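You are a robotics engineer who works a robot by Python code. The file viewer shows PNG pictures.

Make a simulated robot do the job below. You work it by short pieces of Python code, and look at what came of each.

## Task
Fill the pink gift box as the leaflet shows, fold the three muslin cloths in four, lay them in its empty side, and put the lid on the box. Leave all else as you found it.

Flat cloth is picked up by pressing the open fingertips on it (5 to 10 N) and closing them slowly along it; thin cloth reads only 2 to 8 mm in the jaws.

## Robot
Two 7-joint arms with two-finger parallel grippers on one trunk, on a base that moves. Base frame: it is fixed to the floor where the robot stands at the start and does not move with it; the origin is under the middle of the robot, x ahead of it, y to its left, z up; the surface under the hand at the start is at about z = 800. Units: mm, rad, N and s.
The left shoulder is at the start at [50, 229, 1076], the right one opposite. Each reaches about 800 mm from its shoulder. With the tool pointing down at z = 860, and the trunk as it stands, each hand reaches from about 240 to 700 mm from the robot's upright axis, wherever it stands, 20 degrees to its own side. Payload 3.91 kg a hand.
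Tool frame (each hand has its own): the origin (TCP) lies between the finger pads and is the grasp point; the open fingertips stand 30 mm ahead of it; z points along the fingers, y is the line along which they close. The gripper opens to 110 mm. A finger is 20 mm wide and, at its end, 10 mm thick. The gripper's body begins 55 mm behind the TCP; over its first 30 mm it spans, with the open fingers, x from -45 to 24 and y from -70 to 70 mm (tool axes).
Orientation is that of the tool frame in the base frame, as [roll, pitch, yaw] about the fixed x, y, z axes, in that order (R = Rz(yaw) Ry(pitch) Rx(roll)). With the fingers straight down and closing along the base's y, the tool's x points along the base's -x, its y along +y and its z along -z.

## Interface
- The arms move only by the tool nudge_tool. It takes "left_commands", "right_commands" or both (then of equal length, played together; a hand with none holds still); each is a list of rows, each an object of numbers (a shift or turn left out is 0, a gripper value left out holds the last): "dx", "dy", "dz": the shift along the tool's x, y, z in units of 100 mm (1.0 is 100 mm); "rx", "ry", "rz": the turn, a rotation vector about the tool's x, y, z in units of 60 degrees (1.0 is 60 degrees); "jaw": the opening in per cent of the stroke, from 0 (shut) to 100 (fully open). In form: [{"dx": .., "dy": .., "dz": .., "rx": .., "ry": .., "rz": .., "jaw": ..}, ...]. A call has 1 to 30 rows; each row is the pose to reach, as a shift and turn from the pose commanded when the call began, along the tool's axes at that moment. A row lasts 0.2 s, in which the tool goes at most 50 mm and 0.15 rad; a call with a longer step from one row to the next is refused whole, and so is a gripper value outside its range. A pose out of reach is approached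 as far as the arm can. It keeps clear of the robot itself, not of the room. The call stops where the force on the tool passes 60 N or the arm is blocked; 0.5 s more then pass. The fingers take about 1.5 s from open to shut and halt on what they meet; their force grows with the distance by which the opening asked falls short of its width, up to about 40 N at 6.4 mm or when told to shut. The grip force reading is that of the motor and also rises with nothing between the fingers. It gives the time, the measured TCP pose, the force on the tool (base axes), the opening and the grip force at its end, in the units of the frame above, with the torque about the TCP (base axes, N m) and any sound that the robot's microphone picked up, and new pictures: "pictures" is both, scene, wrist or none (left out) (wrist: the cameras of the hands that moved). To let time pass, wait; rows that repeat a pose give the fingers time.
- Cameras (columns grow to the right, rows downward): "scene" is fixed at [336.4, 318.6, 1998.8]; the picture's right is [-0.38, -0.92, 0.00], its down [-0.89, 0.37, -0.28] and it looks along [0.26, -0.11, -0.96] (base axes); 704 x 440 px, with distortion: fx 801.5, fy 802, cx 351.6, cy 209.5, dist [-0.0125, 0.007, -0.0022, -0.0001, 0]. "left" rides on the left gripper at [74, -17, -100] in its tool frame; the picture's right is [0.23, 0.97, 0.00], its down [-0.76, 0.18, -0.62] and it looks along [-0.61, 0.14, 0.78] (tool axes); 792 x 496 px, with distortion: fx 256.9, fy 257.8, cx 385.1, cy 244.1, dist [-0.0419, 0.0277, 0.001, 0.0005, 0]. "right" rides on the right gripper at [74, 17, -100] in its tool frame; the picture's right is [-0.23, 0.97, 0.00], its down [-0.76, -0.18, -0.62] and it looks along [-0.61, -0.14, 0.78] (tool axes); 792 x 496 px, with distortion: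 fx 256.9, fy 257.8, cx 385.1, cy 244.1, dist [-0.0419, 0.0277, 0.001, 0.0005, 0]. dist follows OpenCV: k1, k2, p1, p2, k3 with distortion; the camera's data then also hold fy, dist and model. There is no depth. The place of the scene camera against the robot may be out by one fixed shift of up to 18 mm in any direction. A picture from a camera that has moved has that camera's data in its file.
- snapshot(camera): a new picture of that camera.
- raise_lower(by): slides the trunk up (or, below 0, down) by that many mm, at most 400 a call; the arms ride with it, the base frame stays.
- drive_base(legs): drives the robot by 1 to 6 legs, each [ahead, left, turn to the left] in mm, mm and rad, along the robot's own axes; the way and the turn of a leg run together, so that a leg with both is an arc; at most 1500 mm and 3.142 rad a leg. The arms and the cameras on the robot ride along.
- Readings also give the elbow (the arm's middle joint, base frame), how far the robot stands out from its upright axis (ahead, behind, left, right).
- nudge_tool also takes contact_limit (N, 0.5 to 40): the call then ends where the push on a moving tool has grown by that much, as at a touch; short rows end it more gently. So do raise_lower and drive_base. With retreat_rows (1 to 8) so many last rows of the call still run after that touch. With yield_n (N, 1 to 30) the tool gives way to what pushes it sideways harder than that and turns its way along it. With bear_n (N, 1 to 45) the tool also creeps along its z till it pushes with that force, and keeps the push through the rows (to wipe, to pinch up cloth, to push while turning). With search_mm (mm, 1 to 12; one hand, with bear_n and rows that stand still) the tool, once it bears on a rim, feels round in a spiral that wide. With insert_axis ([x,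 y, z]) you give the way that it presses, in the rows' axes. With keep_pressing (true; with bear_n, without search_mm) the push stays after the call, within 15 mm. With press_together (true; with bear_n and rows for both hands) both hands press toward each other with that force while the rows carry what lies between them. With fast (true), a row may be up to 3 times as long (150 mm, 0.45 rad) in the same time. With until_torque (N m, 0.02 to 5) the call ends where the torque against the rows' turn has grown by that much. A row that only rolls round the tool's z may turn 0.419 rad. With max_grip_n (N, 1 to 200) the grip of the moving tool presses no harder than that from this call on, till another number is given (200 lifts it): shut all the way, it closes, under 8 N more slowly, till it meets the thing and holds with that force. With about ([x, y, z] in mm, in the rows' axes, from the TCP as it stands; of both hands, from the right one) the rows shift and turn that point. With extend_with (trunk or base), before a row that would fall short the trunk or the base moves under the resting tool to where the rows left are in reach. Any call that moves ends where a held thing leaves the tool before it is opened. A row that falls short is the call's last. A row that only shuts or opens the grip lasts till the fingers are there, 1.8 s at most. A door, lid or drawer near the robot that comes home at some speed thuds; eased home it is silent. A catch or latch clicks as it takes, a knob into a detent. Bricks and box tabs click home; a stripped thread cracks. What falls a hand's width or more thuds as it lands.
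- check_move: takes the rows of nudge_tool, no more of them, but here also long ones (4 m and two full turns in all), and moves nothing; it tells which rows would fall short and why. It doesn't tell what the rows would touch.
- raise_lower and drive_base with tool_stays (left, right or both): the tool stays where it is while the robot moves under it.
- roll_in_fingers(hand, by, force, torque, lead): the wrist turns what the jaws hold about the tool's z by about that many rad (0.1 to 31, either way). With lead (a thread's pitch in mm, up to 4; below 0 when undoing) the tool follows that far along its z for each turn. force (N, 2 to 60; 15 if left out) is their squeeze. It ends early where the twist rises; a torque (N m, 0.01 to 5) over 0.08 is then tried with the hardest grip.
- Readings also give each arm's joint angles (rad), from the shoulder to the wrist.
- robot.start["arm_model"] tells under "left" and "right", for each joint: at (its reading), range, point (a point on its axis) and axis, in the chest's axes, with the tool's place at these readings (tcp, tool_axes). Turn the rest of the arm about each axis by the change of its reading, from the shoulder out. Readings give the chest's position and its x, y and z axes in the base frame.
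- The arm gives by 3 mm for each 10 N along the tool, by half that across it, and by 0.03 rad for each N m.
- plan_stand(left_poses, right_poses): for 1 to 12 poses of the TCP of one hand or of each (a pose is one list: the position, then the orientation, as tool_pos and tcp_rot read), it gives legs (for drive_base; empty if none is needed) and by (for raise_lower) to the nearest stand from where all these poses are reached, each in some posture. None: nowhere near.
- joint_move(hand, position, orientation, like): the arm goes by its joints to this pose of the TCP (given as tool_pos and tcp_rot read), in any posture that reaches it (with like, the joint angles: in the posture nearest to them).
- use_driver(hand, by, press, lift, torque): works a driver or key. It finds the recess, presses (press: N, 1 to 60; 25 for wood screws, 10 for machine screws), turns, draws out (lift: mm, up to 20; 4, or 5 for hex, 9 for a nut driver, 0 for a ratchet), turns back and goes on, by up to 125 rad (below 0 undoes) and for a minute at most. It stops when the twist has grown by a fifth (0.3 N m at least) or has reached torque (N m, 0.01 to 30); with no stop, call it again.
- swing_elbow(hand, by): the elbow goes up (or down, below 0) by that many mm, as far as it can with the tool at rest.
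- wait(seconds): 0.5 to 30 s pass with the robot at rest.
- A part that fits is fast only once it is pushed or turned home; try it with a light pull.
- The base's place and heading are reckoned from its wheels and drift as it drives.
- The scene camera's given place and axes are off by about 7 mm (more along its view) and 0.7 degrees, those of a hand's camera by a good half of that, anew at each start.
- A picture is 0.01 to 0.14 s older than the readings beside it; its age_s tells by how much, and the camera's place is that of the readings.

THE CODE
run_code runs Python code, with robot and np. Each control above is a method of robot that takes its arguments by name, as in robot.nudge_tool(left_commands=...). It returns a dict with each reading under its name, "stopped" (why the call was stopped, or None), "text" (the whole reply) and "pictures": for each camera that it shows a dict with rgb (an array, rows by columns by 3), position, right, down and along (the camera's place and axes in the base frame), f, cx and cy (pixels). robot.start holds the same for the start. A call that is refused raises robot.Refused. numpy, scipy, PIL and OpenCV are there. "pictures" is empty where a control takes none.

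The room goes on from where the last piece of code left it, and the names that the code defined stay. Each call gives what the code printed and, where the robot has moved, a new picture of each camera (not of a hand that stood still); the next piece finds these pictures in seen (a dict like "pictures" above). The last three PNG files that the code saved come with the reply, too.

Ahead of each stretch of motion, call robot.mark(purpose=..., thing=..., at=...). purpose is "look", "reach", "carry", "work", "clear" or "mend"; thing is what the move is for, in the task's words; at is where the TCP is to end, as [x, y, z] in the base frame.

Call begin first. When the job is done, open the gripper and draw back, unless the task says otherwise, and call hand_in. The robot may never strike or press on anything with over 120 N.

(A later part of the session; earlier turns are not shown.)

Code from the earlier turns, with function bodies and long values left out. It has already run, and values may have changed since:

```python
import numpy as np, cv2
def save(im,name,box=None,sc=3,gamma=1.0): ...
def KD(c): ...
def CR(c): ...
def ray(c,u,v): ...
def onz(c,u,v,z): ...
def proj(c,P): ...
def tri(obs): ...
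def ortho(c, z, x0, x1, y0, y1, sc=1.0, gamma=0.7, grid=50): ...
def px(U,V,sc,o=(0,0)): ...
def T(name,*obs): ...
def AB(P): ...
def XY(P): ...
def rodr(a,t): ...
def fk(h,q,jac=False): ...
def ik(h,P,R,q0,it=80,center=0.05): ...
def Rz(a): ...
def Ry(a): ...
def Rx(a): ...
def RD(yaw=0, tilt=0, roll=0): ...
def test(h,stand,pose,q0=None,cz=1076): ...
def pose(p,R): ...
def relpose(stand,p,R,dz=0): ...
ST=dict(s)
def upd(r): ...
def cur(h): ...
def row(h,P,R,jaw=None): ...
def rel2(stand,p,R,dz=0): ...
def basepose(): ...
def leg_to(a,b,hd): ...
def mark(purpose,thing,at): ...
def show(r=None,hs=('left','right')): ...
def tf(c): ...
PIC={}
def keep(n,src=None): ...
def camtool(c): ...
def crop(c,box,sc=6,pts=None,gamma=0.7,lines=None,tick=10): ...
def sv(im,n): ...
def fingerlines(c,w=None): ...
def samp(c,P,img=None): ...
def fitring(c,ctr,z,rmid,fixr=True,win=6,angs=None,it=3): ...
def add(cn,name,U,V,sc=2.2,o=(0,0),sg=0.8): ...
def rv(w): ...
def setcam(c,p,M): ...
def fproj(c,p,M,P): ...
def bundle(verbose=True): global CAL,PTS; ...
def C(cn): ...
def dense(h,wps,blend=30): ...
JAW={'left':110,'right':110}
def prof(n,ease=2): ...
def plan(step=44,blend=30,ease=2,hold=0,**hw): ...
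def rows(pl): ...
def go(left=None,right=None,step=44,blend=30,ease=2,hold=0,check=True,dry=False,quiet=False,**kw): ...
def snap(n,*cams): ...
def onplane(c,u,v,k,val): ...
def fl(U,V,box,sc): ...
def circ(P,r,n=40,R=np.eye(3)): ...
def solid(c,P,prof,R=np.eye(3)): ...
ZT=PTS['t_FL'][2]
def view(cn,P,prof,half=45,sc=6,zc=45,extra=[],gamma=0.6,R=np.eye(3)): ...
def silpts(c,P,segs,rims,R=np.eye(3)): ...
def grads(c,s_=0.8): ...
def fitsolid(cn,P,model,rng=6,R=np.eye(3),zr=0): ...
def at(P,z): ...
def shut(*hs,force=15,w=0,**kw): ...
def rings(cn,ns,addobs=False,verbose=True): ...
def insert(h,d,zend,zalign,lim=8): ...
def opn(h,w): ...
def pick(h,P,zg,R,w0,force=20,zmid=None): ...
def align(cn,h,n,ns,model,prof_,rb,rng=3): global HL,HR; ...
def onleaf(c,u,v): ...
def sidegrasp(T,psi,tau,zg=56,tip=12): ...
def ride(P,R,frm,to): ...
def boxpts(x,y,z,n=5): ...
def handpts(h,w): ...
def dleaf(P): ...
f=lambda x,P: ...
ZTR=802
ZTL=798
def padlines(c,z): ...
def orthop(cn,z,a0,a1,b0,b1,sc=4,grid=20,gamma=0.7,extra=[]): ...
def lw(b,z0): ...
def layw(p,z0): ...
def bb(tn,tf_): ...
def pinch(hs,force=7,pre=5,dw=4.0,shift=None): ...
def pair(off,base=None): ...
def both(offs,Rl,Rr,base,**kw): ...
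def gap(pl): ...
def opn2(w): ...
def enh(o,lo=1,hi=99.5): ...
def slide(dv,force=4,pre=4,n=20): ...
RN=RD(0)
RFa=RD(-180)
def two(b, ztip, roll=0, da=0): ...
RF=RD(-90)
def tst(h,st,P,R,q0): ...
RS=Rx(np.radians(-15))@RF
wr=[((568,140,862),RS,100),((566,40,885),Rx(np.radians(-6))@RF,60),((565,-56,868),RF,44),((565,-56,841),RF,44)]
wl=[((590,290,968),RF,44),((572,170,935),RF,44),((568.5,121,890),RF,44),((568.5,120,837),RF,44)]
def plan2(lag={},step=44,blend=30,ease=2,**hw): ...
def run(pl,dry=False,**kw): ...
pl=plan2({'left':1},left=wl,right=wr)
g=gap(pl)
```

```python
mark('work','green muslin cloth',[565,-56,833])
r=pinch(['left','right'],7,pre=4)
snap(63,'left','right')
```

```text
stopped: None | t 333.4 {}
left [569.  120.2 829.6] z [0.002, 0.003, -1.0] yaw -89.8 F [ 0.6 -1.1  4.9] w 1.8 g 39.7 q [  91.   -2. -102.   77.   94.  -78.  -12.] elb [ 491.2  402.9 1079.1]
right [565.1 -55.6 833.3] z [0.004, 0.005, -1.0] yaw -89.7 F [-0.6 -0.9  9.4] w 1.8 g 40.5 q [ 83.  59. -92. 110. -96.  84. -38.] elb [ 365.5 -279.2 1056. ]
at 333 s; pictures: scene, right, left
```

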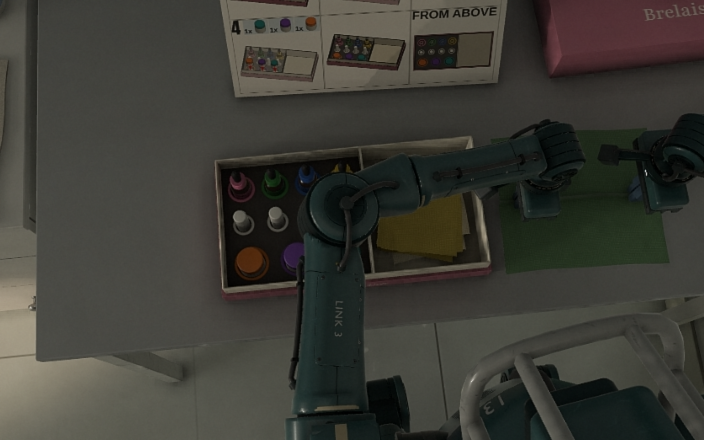

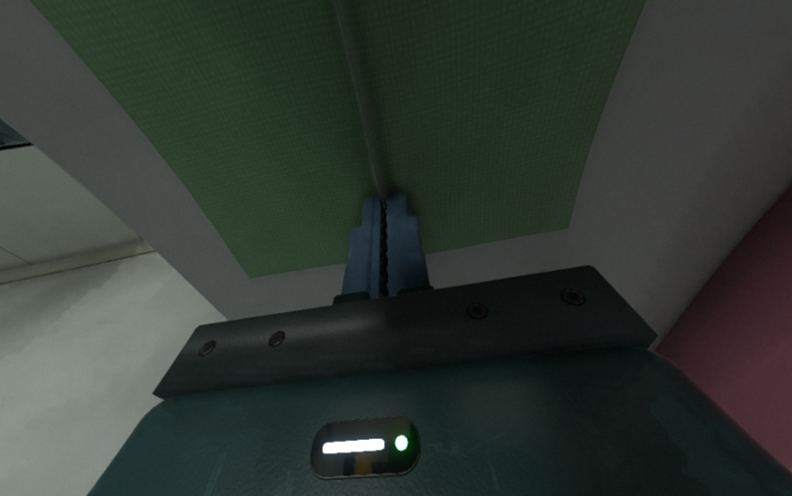

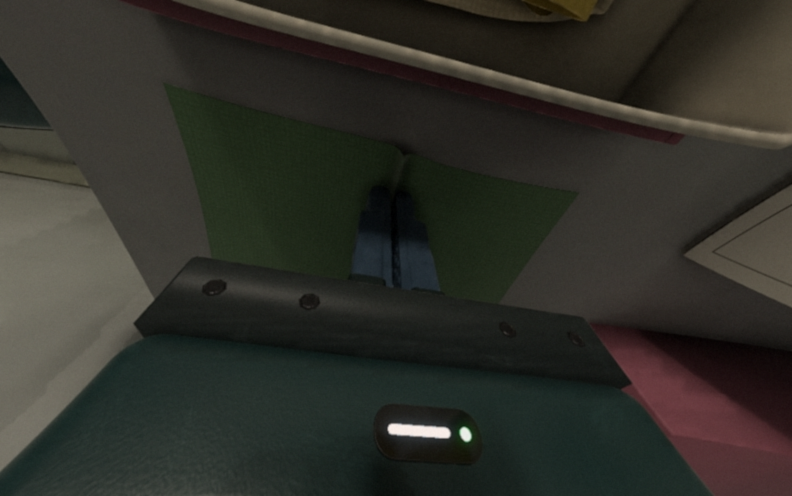

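```python
BG={'left':np.array([567.3,120.4,829.0]),'right':np.array([566.7,-55.8,833.3])}
mark('work','green muslin cloth',BG['right']+[91,0,7])
both([np.array([-15,0,72.]),np.array([-63,0,138.])],RF,RF,BG)
snap(64,'left','right')
```

```text
stopped: None | t 335.1 {}
left [505.5 120.3 964.9] z [-0.004, 0.002, -1.0] yaw -89.7 F [ 0.4 -0.2 -0.9] w 1.8 g 40.4 q [105.   1. -91.  91. 105. -89.  -1.] elb [ 482.   419.9 1155.9]
right [503.9 -55.8 968.5] z [-0.007, -0.003, -1.0] yaw -90.2 F [ 0.   0.3 -0.1] w 1.8 g 40.0 q [ 97.  65. -81. 122. -79. 101. -31.] elb [ 337.8 -297.8 1097.9]
NOTE ["left joints allow a turn about the tool's z of: [2.967, -3.491]", "right joints allow a turn about the tool's z of: [3.491, -2.443]", 'stops so far: 1']
at 335 s; pictures: scene, right, left
```

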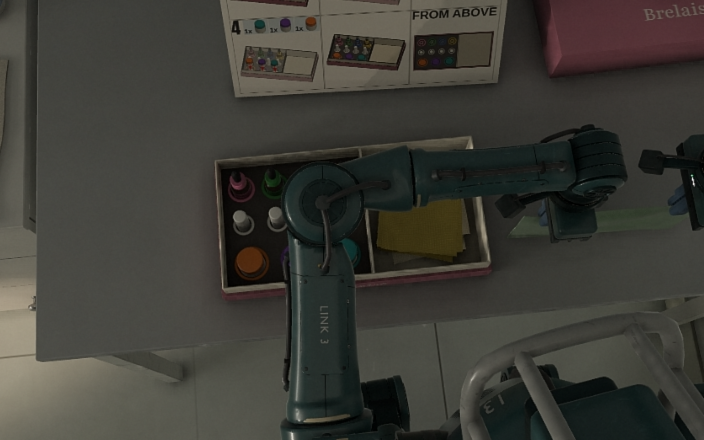

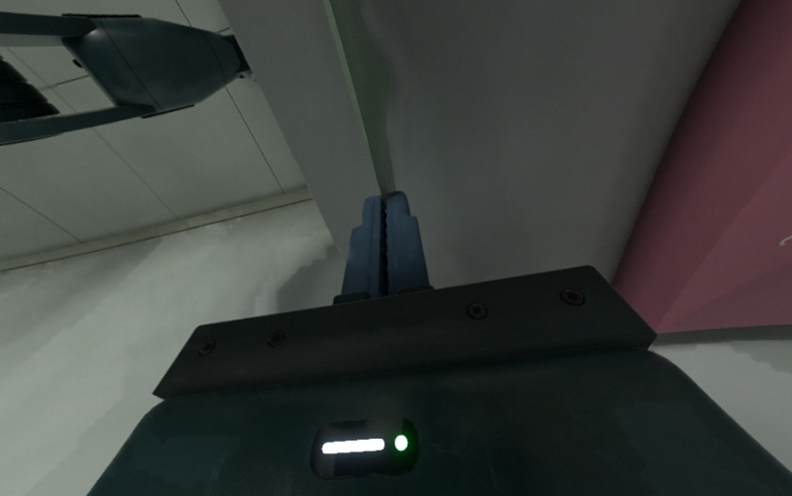

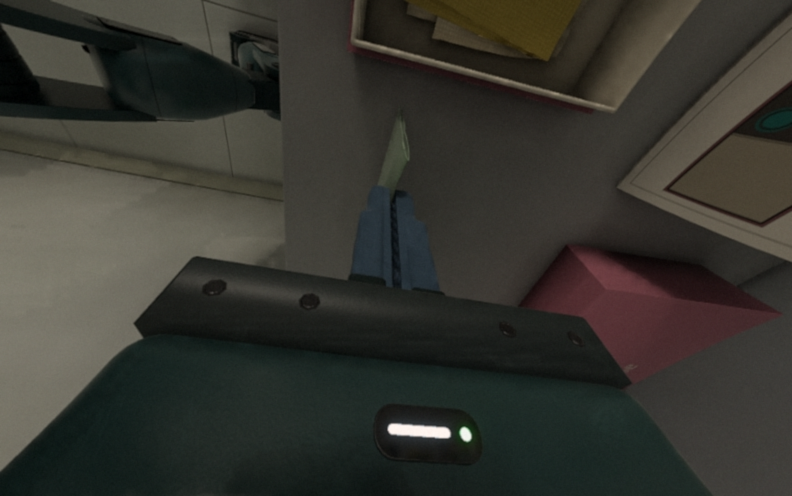

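```python
both([np.array([-46,0,130.]),np.array([-16,0,106.]),np.array([92,0,7.])],RF,RF,BG,step=36)
mark('clear','green muslin cloth',BG['right']+[112,0,85])
opn2(20)
both([np.array([112,0,12.]),np.array([112,0,82.])],RF,RF,BG,step=25,blend=10)
snap(65,'left','right','scene')
sv(np.vstack([orthop('L65',ZTL+2,500,700,-120,190,3),orthop('R65',ZTR+2,500,700,-120,190,3)]),'c.png')
sv(ortho(C('S65'),ZT,480,720,-140,220,3,grid=20),'b.png')
```

```text
stopped: None | t 337.6 {}
left [658.9 119.7 834.2] z [-0.0, 0.0, -1.0] yaw -90.3 F [-0.1  0.3 -0.3] w 1.8 g 40.2 q [ 88. -10. -99.  49.  94. -82. -32.] elb [ 483.7  360.9 1063.2]
right [659.6 -54.9 839.8] z [0.002, 0.0, -1.0] yaw -89.7 F [ 0.3 -0.3  0.1] w 1.8 g 40.3 q [ 84.  46. -89.  85. -94.  86. -50.] elb [ 417.6 -232.7 1052.9]
NOTE ["left joints allow a turn about the tool's z of: [2.443, -3.491]", "right joints allow a turn about the tool's z of: [3.84, -2.094]", 'stops so far: 1']
stopped: None | t 339.8 {}
left [679.5 120.7 911.5] z [-0.002, -0.0, -1.0] yaw -89.7 F [ 0.5 -0.4 -0.5] w 19.8 g 0.0 q [ 95. -13. -96.  39.  99. -89. -38.] elb [ 478.4  343.7 1102.1]
right [678.  -56.3 915.9] z [0.002, -0.002, -1.0] yaw -90.1 F [-0.  -0.3  0. ] w 19.8 g 0.1 q [ 92.  43. -88.  80. -89.  94. -52.] elb [ 427.9 -221.2 1086.2]
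NOTE ["left joints allow a turn about the tool's z of: [2.269, -3.665]", "right joints allow a turn about the tool's z of: [3.84, -2.094]", 'stops so far: 1']
at 340 s; pictures: scene, right, left, c.png, b.png
```

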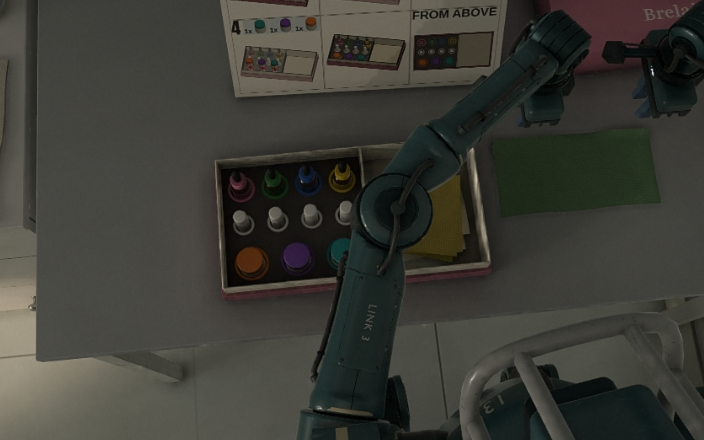

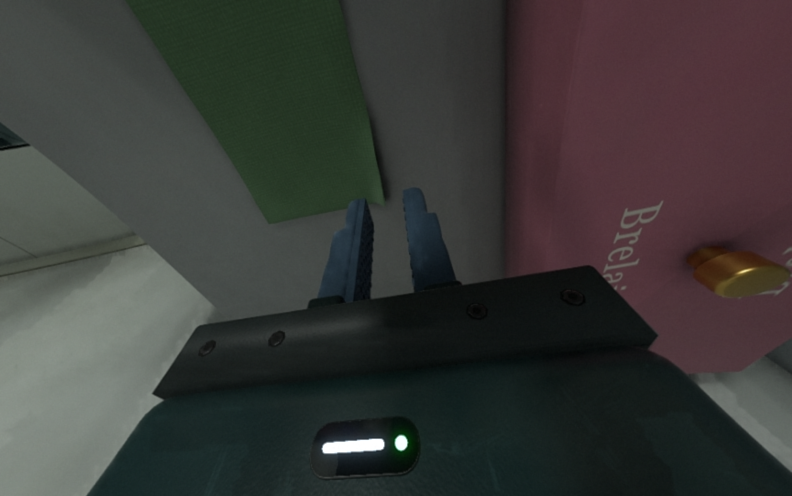

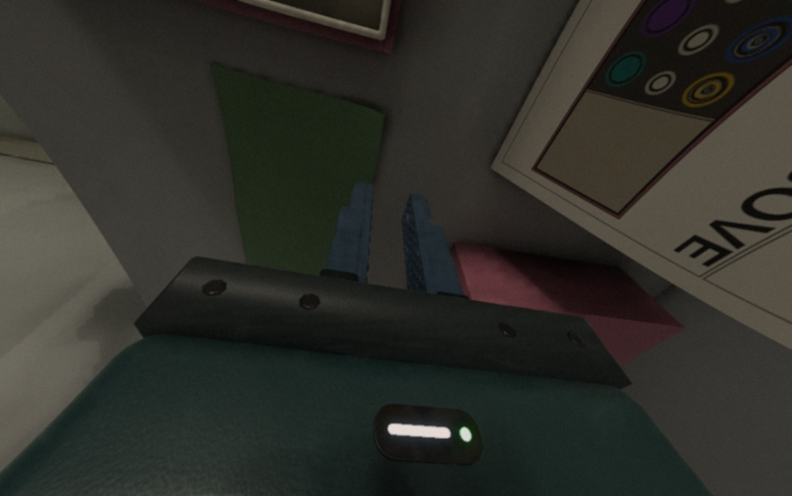

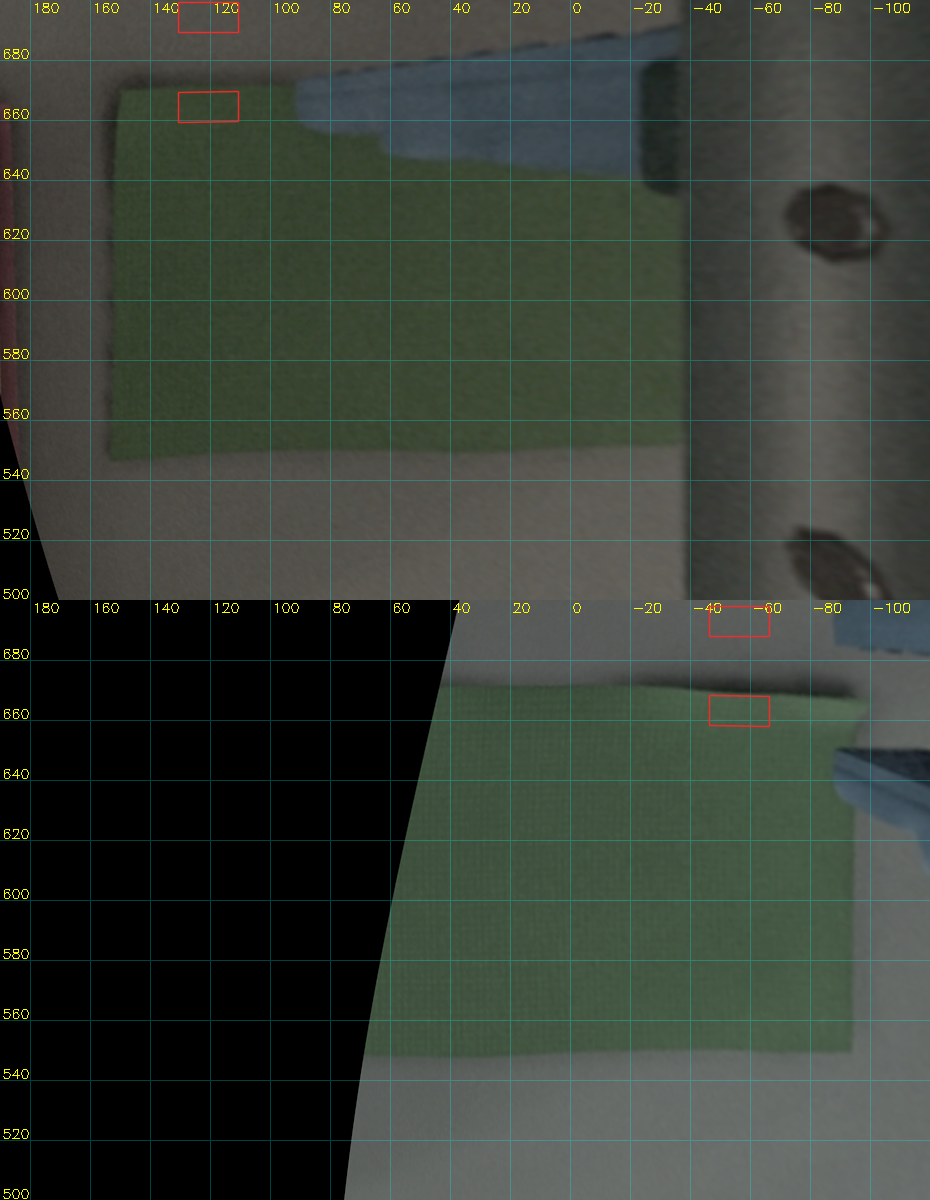

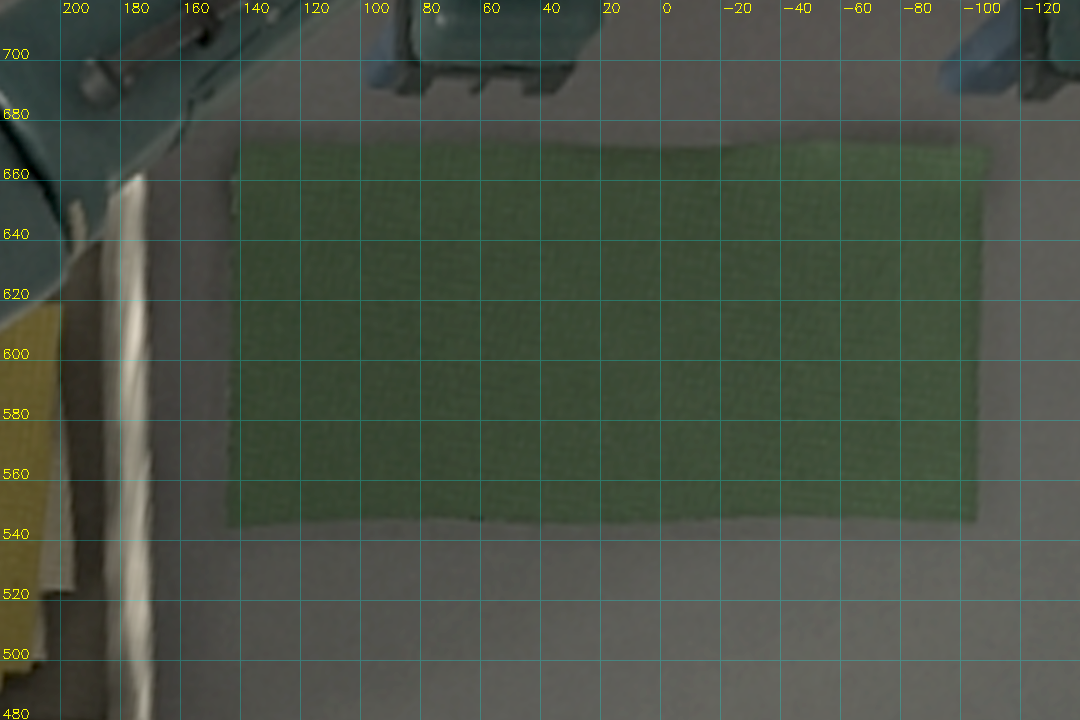

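```python
PN=np.array([551.5,29.3,841]);PF=np.array([664.8,29.3,842])
mark('reach','green muslin cloth',at(PN,833))
r=upd(robot.drive_base(legs=[leg_to(135,127,0.5)]));show(r);print(basepose())
snap(66,'left','right','scene')
sv(np.vstack([orthop('L66',ZTL+2,500,700,-120,190,3),orthop('R66',ZTR+2,500,700,-120,190,3)]),'c.png')
```

```text
stopped: None | t 341.3 {}
left [680.6  45.5 911.5] z [-0.002, -0.0, -1.0] yaw -89.9 F [ 0.2  0.2 -0.6] w 19.8 g 0.1 q [ 95. -13. -96.  39.  99. -89. -38.] elb [ 480.4  269.6 1102. ]
right [ 678.9 -131.6  915.6] z [0.002, -0.002, -1.0] yaw -90.4 F [-0.1 -0.6 -0.3] w 19.8 g 0.1 q [ 92.  43. -88.  80. -89.  94. -53.] elb [ 427.7 -295.2 1085.9]
(np.float64(136.4734252704055), np.float64(126.43735284702478), np.float64(0.0))
at 341 s; pictures: scene, right, left, c.png
```

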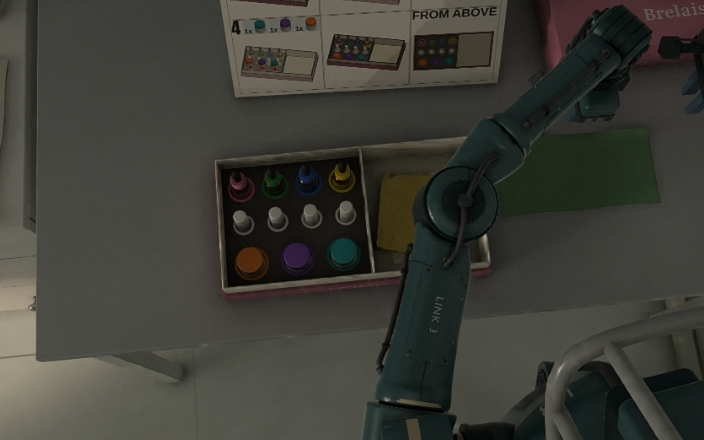

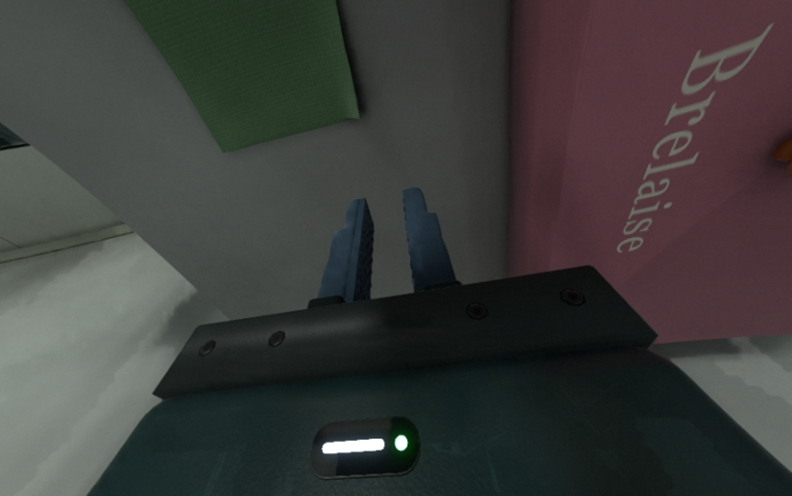

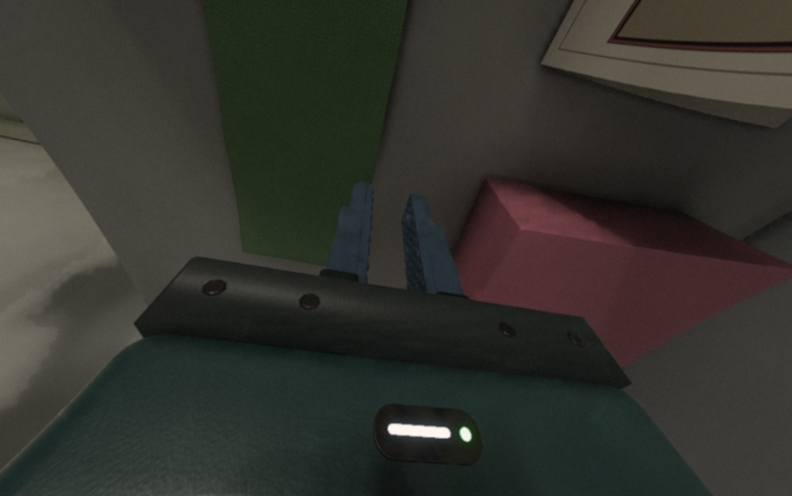

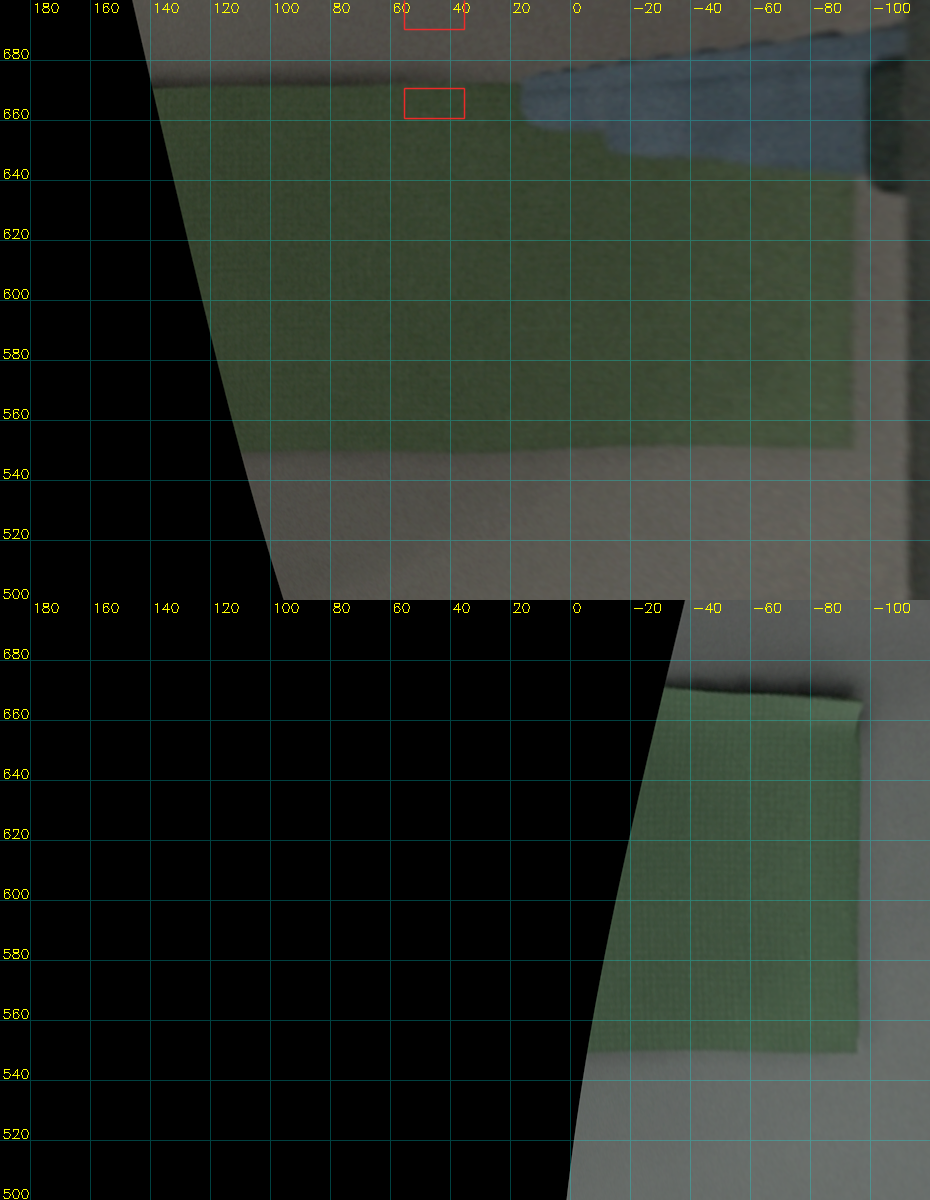

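```python
PN=np.array([551.5,28.6,841]);PF=np.array([664.8,29.0,842])
wr=[((580,-55,905),RD(-30),34),(at(PN,878),RN,54),(at(PN,842),RN)]
wl=[((678,45,905),RD(-160),32),(at(PF,876),RFa,46),(at(PF,841),RFa)]
pl=plan(left=wl,right=wr);g=gap(pl);print(g)
go(left=wl,right=wr,dry=True)
q=np.array(ST['right_joint angles'])
st=tuple(round(float(x)) for x in basepose())
for P,R,j in pl['right'][::2]: q=tst('right',st,P.round(),R,q)
```

```text
[30, 21, 13, 13, 22, 26, 24, 23, 19, 19, 20, 18, 20, 19, 19]
15 rows: every row is in reach
right (136, 126, 0) [ 675. -128.  915.] q [ 97.  42. -95.  81. -85.  90. -54.] e 0.0 0.0 elb [ 427. -298. 1103.] ws 490
right (136, 126, 0) [ 655. -113.  913.] q [ 99.  44. -98.  87. -84.  88. -61.] e 0.0 0.0 elb [ 422. -303. 1109.] ws 470
right (136, 126, 0) [630. -94. 910.] q [ 99.  45. -99.  94. -84.  87. -70.] e 0.0 0.0 elb [ 418. -307. 1111.] ws 445
right (136, 126, 0) [606. -75. 908.] q [100.  45. -99. 100. -84.  87. -79.] e 0.0 0.0 elb [ 417. -308. 1112.] ws 421
right (136, 126, 0) [582. -55. 904.] q [100.  45. -99. 106. -84.  86. -88.] e 0.0 0.0 elb [ 418. -306. 1112.] ws 399
right (136, 126, 0) [567. -16. 892.] q [ 99.  39. -99. 108. -85.  84. -96.] e 0.0 0.0 elb [ 435. -285. 1110.] ws 391
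right (136, 126, 0) [553.  23. 875.] q [  97.   34. -100.  109.  -87.   82. -104.] e 0.0 0.0 elb [ 454. -258. 1104.] ws 388
right (136, 126, 0) [552.  29. 842.] q [  93.   32. -101.  108.  -91.   80. -105.] e 0.0 0.0 elb [ 458. -252. 1084.] ws 392
at 341 s; pictures: scene
```

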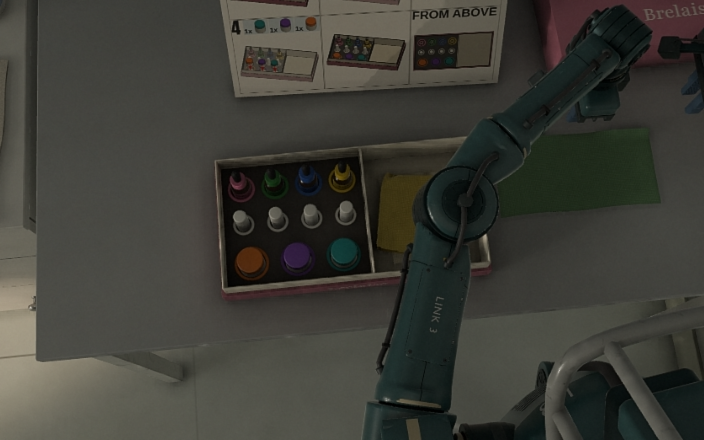

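```python
wl=[((680,62,910),RD(-120),26),((676,48,903),RD(-165),34),(at(PF,876),RFa,46),(at(PF,841),RFa)]
pl=plan(left=wl,right=wr);g=gap(pl);print(g)
assert min(g)>=17
run(pl)
snap(67,'left','right')
sv(np.vstack([orthop('L67',ZTL+2,520,700,-120,190,3),orthop('R67',ZTR+2,520,700,-120,190,3)]),'c.png')
```

```text
[31, 25, 21, 24, 34, 37, 34, 31, 22, 20, 22, 20, 20, 19, 19]
stopped: None | t 344.8 {}
left [664.6  28.9 841.3] z [-0.002, -0.0, -1.0] yaw 179.8 F [ 0.   0.  -0.3] w 45.5 g 0.2 q [  87.  -14.  -96.   42.   92.  -85. -125.] elb [ 480.1  264.1 1058.9]
right [551.8  28.6 842.5] z [-0.002, -0.002, -1.0] yaw 0.2 F [-0.2 -0.5  0.2] w 53.6 g 0.1 q [  85.   34.  -92.  108.  -95.   87. -105.] elb [ 455.4 -254.9 1051.3]
at 345 s; pictures: scene, right, left, c.png
```

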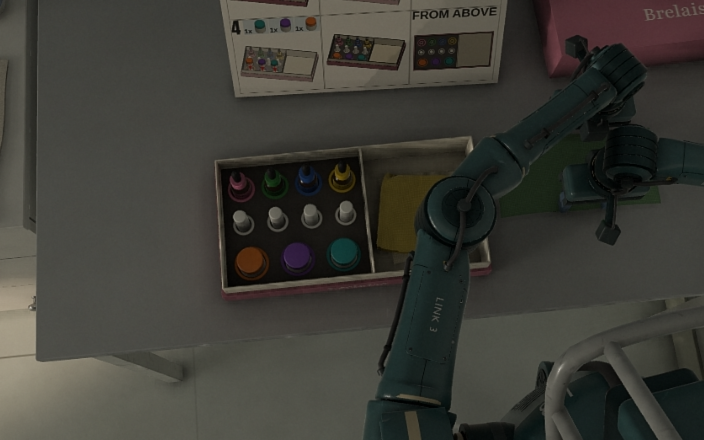

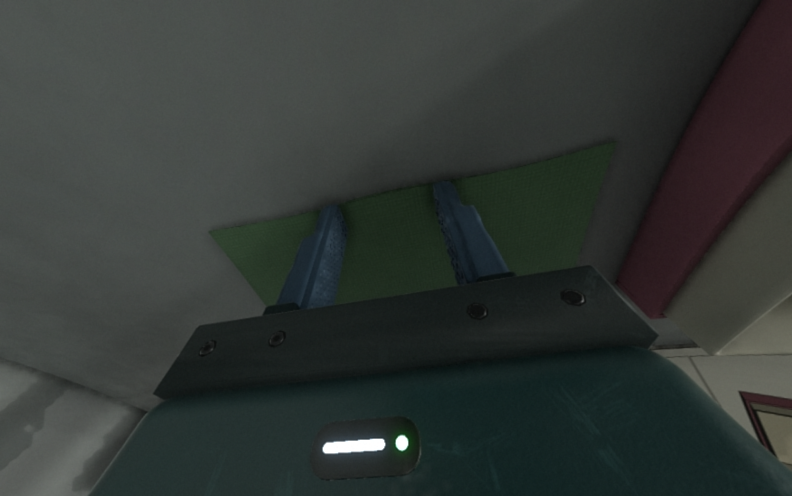

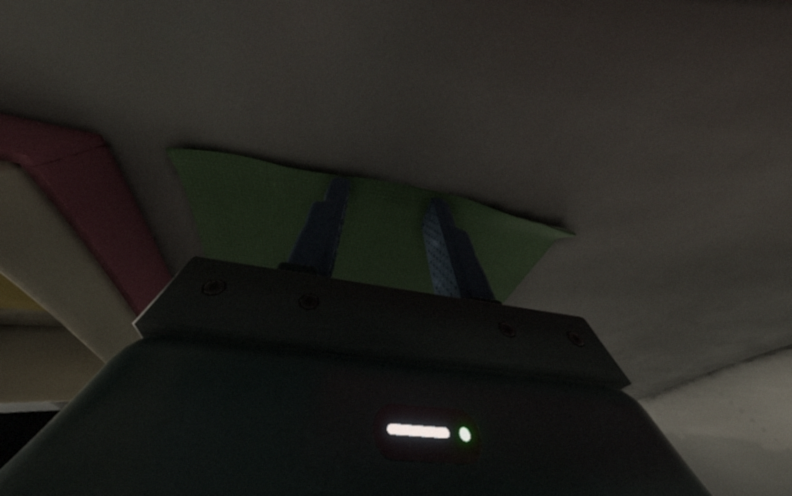

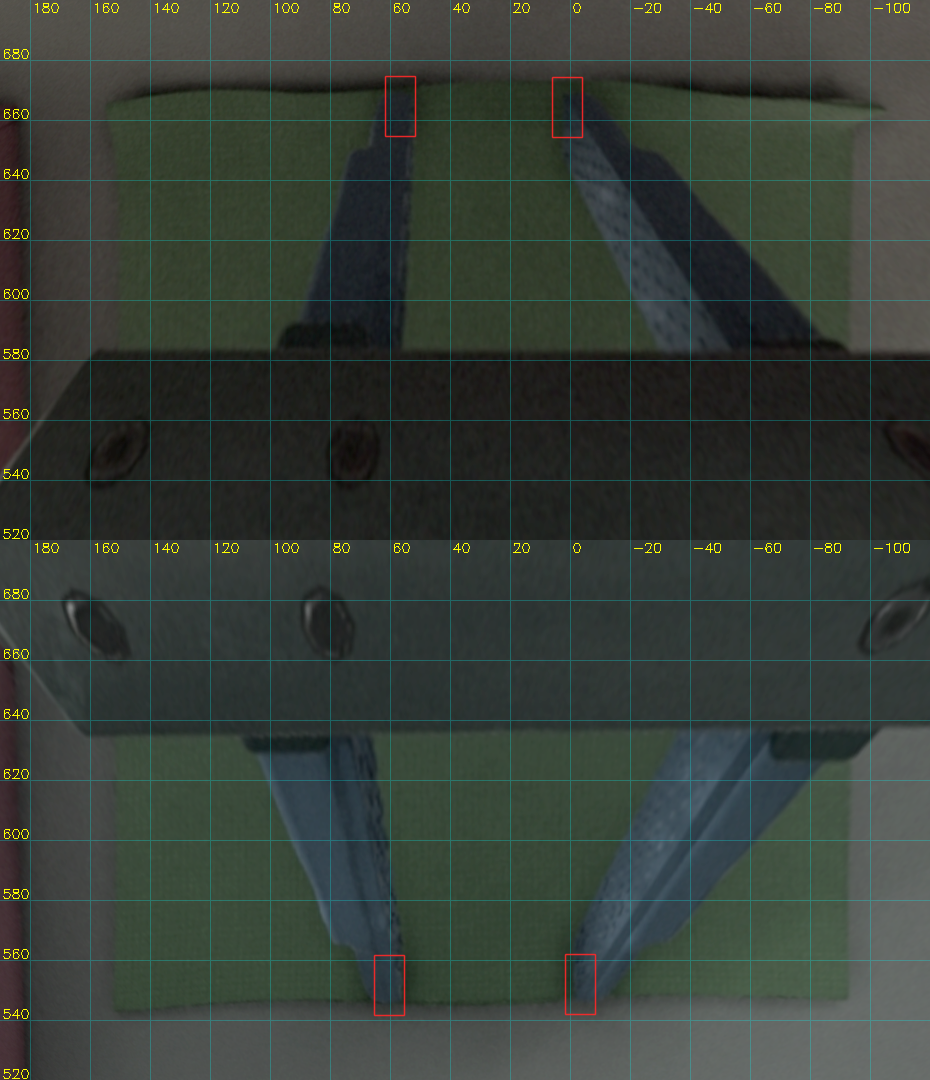

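```python
mark('work','green muslin cloth',at(PN,833))
r=pinch(['left','right'],9,pre=6)
wL,wR=ST['left_gripper_width'],ST['right_gripper_width']
BG={'left':np.array([664.6,28.9,829.0]),'right':np.array([551.7,28.6,833.6])}
if max(wL,wR)<6 and min(wL,wR)>0.8:
    both([np.array([-10,4,42.])],RFa,RN,BG,step=20)
snap(68,'left','right')
sv(np.vstack([crop(PIC['R68'],(200,100,600,300),3),crop(PIC['L68'],(200,100,600,300),3,gamma=0.55)]),'c.png')
```

```text
stopped: None | t 354.9 {}
left [663.6  28.2 829.2] z [-0.0, -0.005, -1.0] yaw 179.7 F [-1.5 -0.2  8.9] w 4.7 g 6.6 q [  86.  -14.  -96.   41.   91.  -84. -125.] elb [ 478.5  262.7 1051.1]
right [551.5  28.8 834.2] z [0.014, 0.008, -1.0] yaw 0.1 F [1.5 0.5 9.4] w 2.9 g 27.4 q [  84.   34.  -92.  109.  -97.   86. -105.] elb [ 453.8 -256.3 1046.1]
stopped: None | t 356.2 {}
left [655.7  33.4 866.3] z [-0.004, 0.004, -1.0] yaw -179.8 F [-0.8  0.3  0. ] w 1.8 g 40.0 q [  89.  -11.  -93.   48.   92.  -87. -121.] elb [ 484.9  279.2 1070.1]
right [541.6  32.  871. ] z [-0.012, -0.009, -1.0] yaw 0.2 F [ 1.2 -0.3 -0.3] w 2.9 g 27.0 q [  88.   34.  -90.  110.  -92.   90. -103.] elb [ 456.1 -253.6 1063. ]
NOTE ["left joints allow a turn about the tool's z of: [0.873, -5.061]", "right joints allow a turn about the tool's z of: [4.712, -1.047]", 'stops so far: 1']
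at 356 s; pictures: scene, right, left, c.png
```

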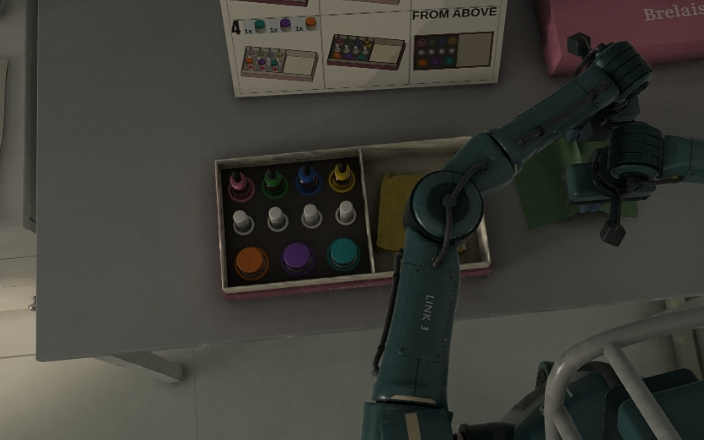

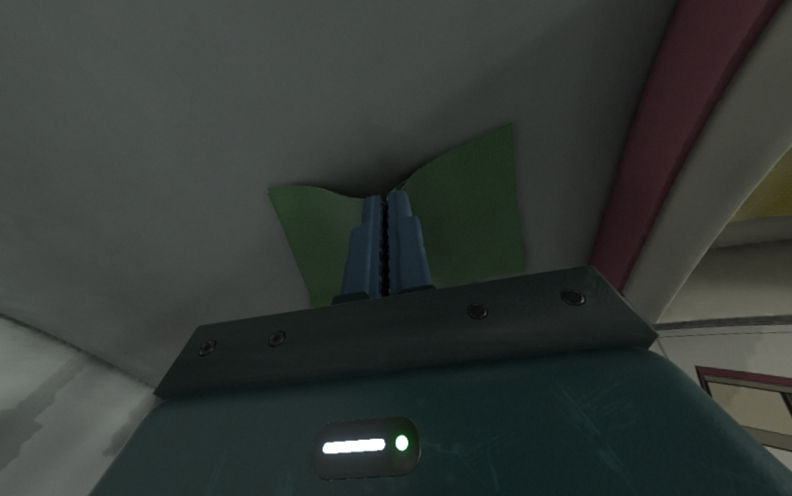

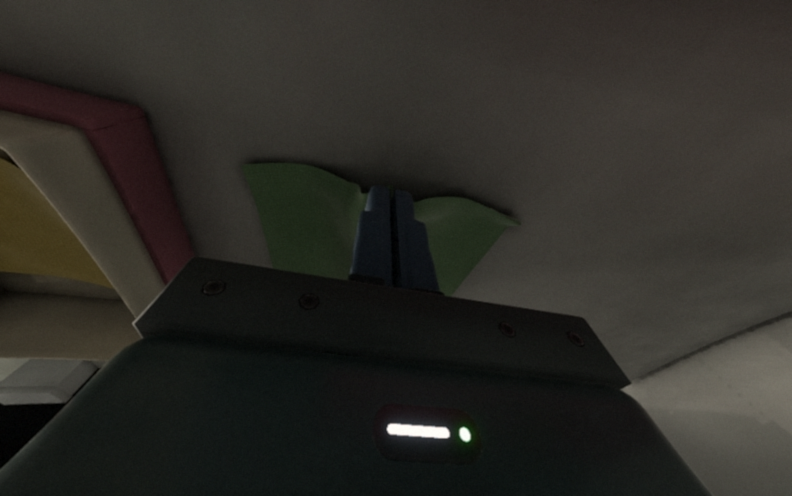

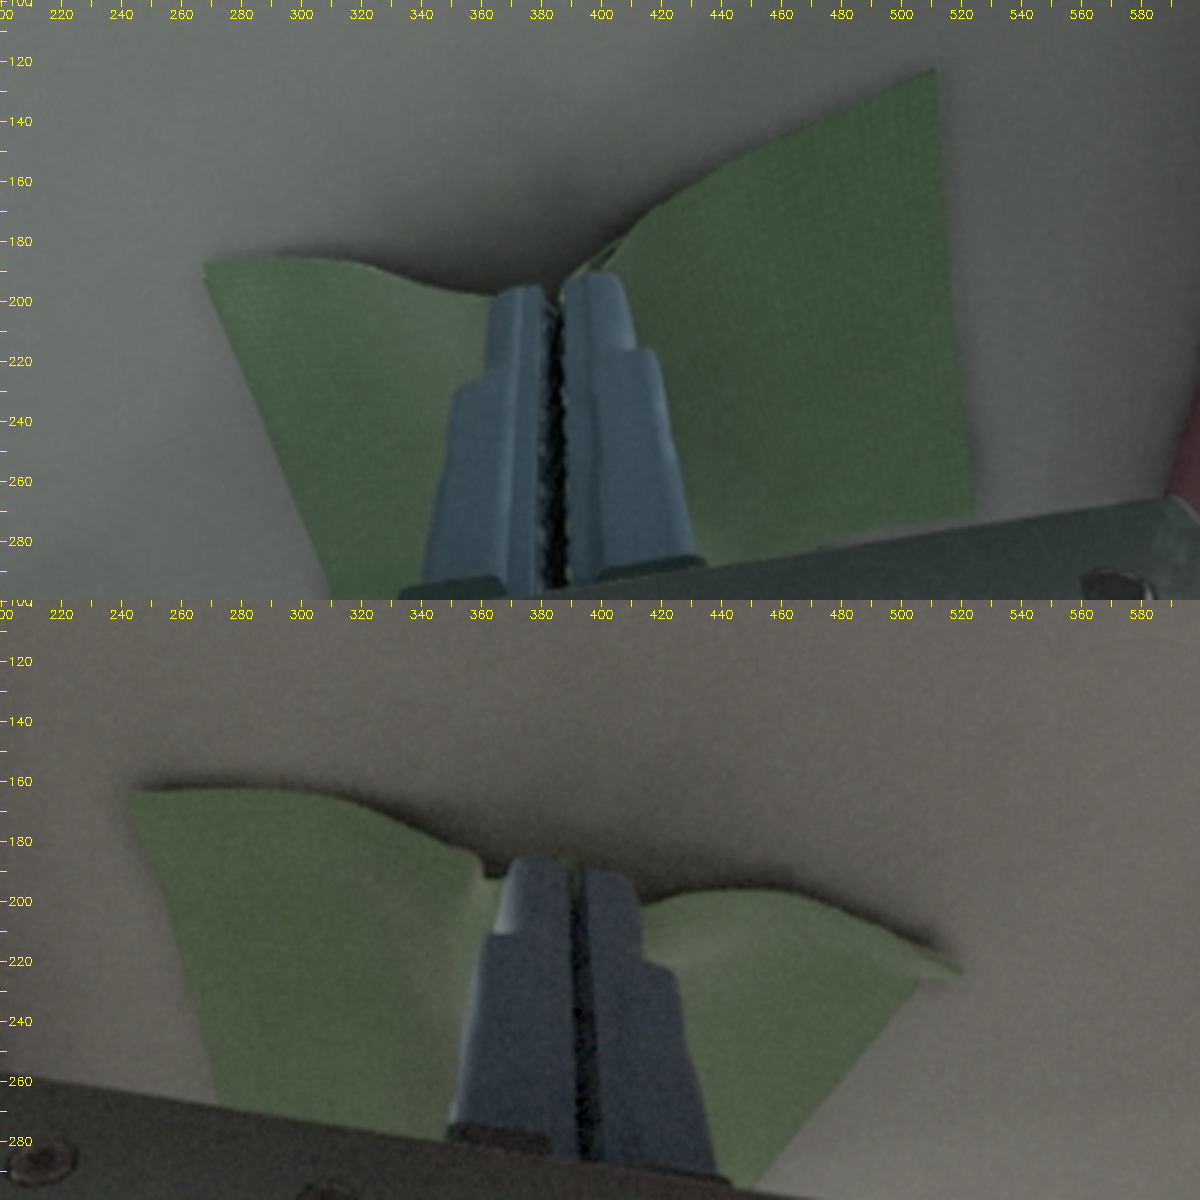

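```python
A_L,A_R=614.7,501.3
w=[two(40,900,da=30),two(75,942,da=5),two(125,940),two(195,905),two(256,886)]
mark('carry','green muslin cloth',two(322,824,5)[1][0])
go(left=[x[0] for x in w],right=[x[1] for x in w],step=28,blend=20)
snap(69,'left','right')
o1=orthop('L69',858,420,720,130,450,2.5);o2=orthop('R69',862,420,720,130,450,2.5)
sv(np.hstack([o1,o2]),'c.png')
```

```text
stopped: None | t 359.5 {}
left [614.5 255.9 910.7] z [0.002, 0.002, -1.0] yaw -179.8 F [-0.1 -0.3 -0.8] w 1.8 g 40.3 q [  94.   33.  -91.   95.   94.  -91. -118.] elb [ 453.7  509.7 1096. ]
right [502.8 256.6 916.6] z [-0.002, 0.004, -1.0] yaw -0.4 F [ 0.2 -0.5  0.2] w 2.9 g 27.1 q [ 93.  -6. -88.  85. -87.  92. -88.] elb [ 491.5  -44.4 1095. ]
NOTE ["left joints allow a turn about the tool's z of: [0.873, -5.061]", "right joints allow a turn about the tool's z of: [4.538, -1.396]", 'stops so far: 1']
at 360 s; pictures: scene, right, left, c.png
```

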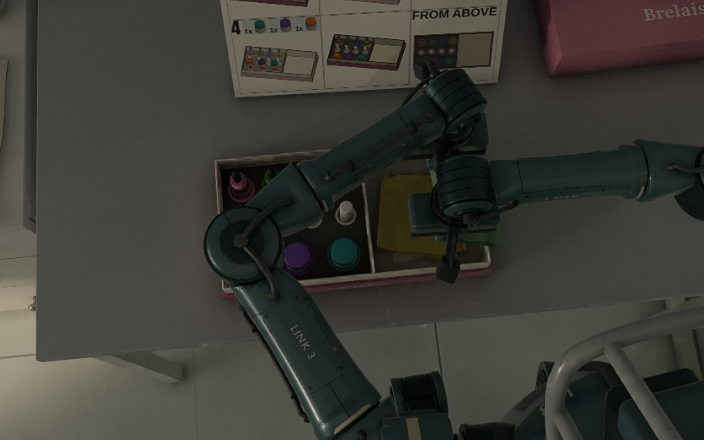

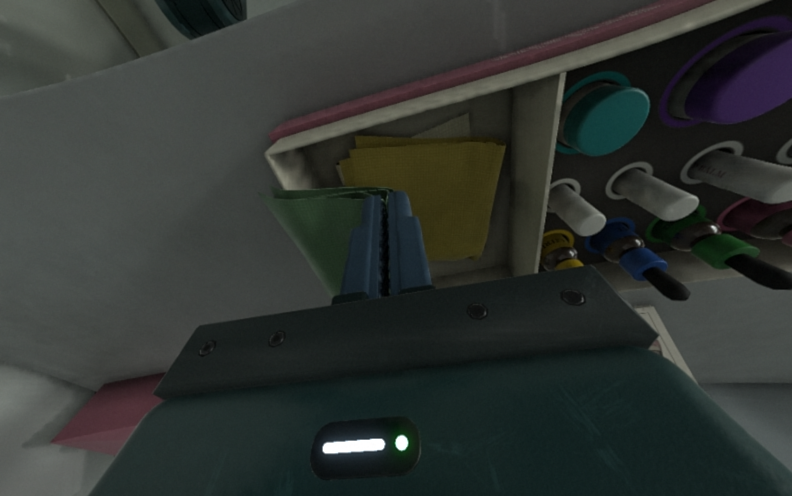

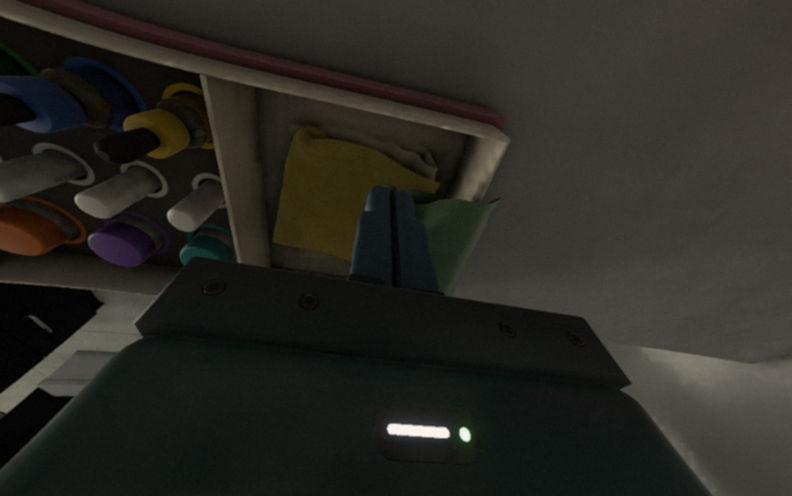

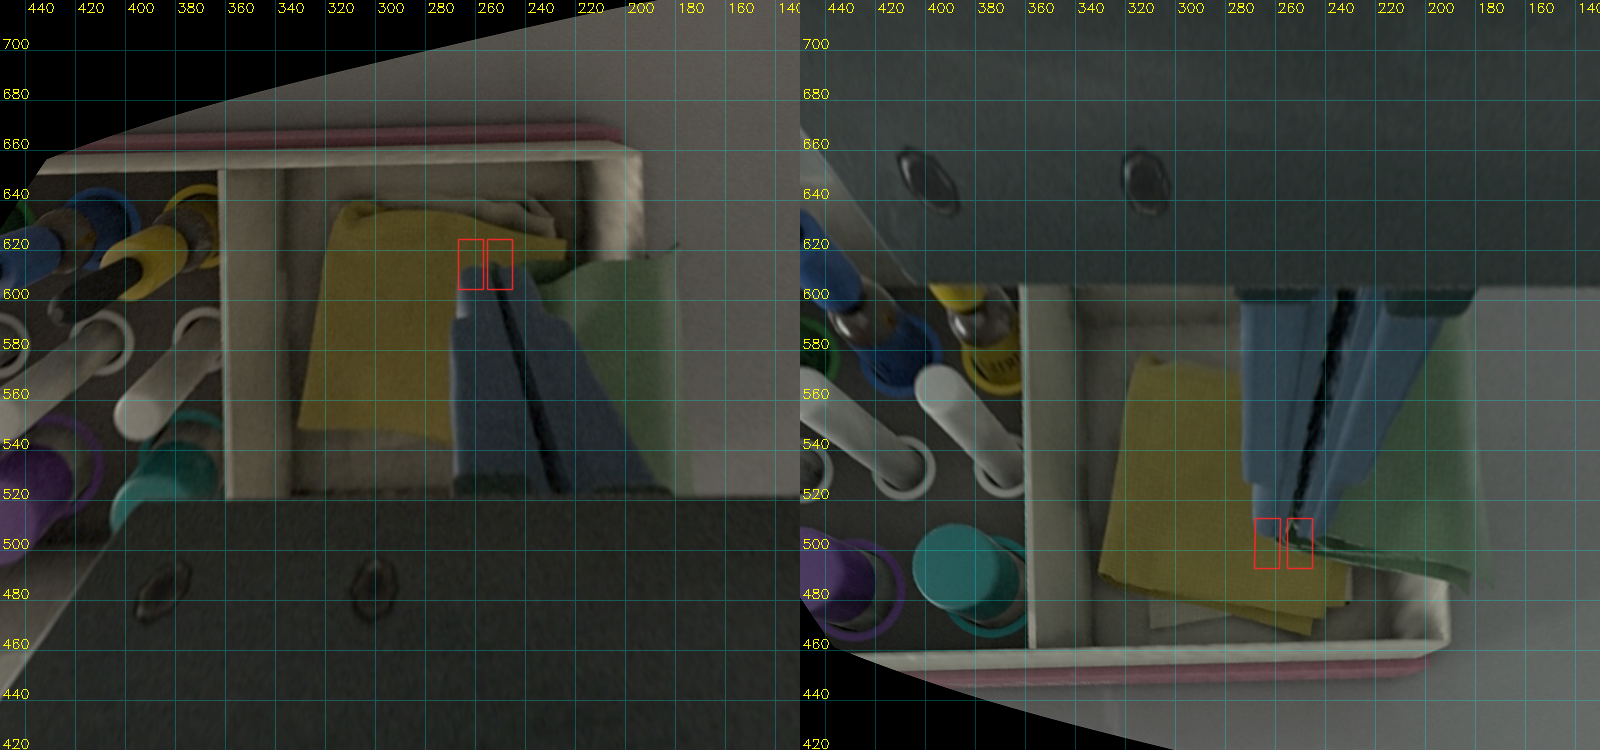

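```python
path=[(288,868,2,3),(310,840,4,5),(322,823,5,5)]
w=[two(*p) for p in path]
go(left=[x[0] for x in w],right=[x[1] for x in w],step=18,blend=15)
snap(70,'left','right')
sv(np.vstack([crop(PIC['R70'],(150,100,550,300),3),crop(PIC['L70'],(250,100,650,300),3,gamma=0.55)]),'b.png')
```

```text
stopped: None | t 361.9 {}
left [619.3 319.2 848.6] z [-0.001, 0.084, -0.997] yaw 179.6 F [-0.5 -0.2 -0.6] w 1.8 g 39.9 q [  89.   39.  -95.   95.   86.  -88. -124.] elb [ 435.5  538.8 1069. ]
right [506.4 319.3 853.4] z [0.002, 0.083, -0.997] yaw -0.0 F [-0.  -0.2  0.7] w 2.9 g 27.6 q [ 87. -16. -93.  72. -93.  83. -92.] elb [ 478.4    3.9 1056.8]
NOTE ["left joints allow a turn about the tool's z of: [0.698, -5.061]", "right joints allow a turn about the tool's z of: [4.538, -1.396]", 'stops so far: 1']
at 362 s; pictures: scene, right, left, b.png
```

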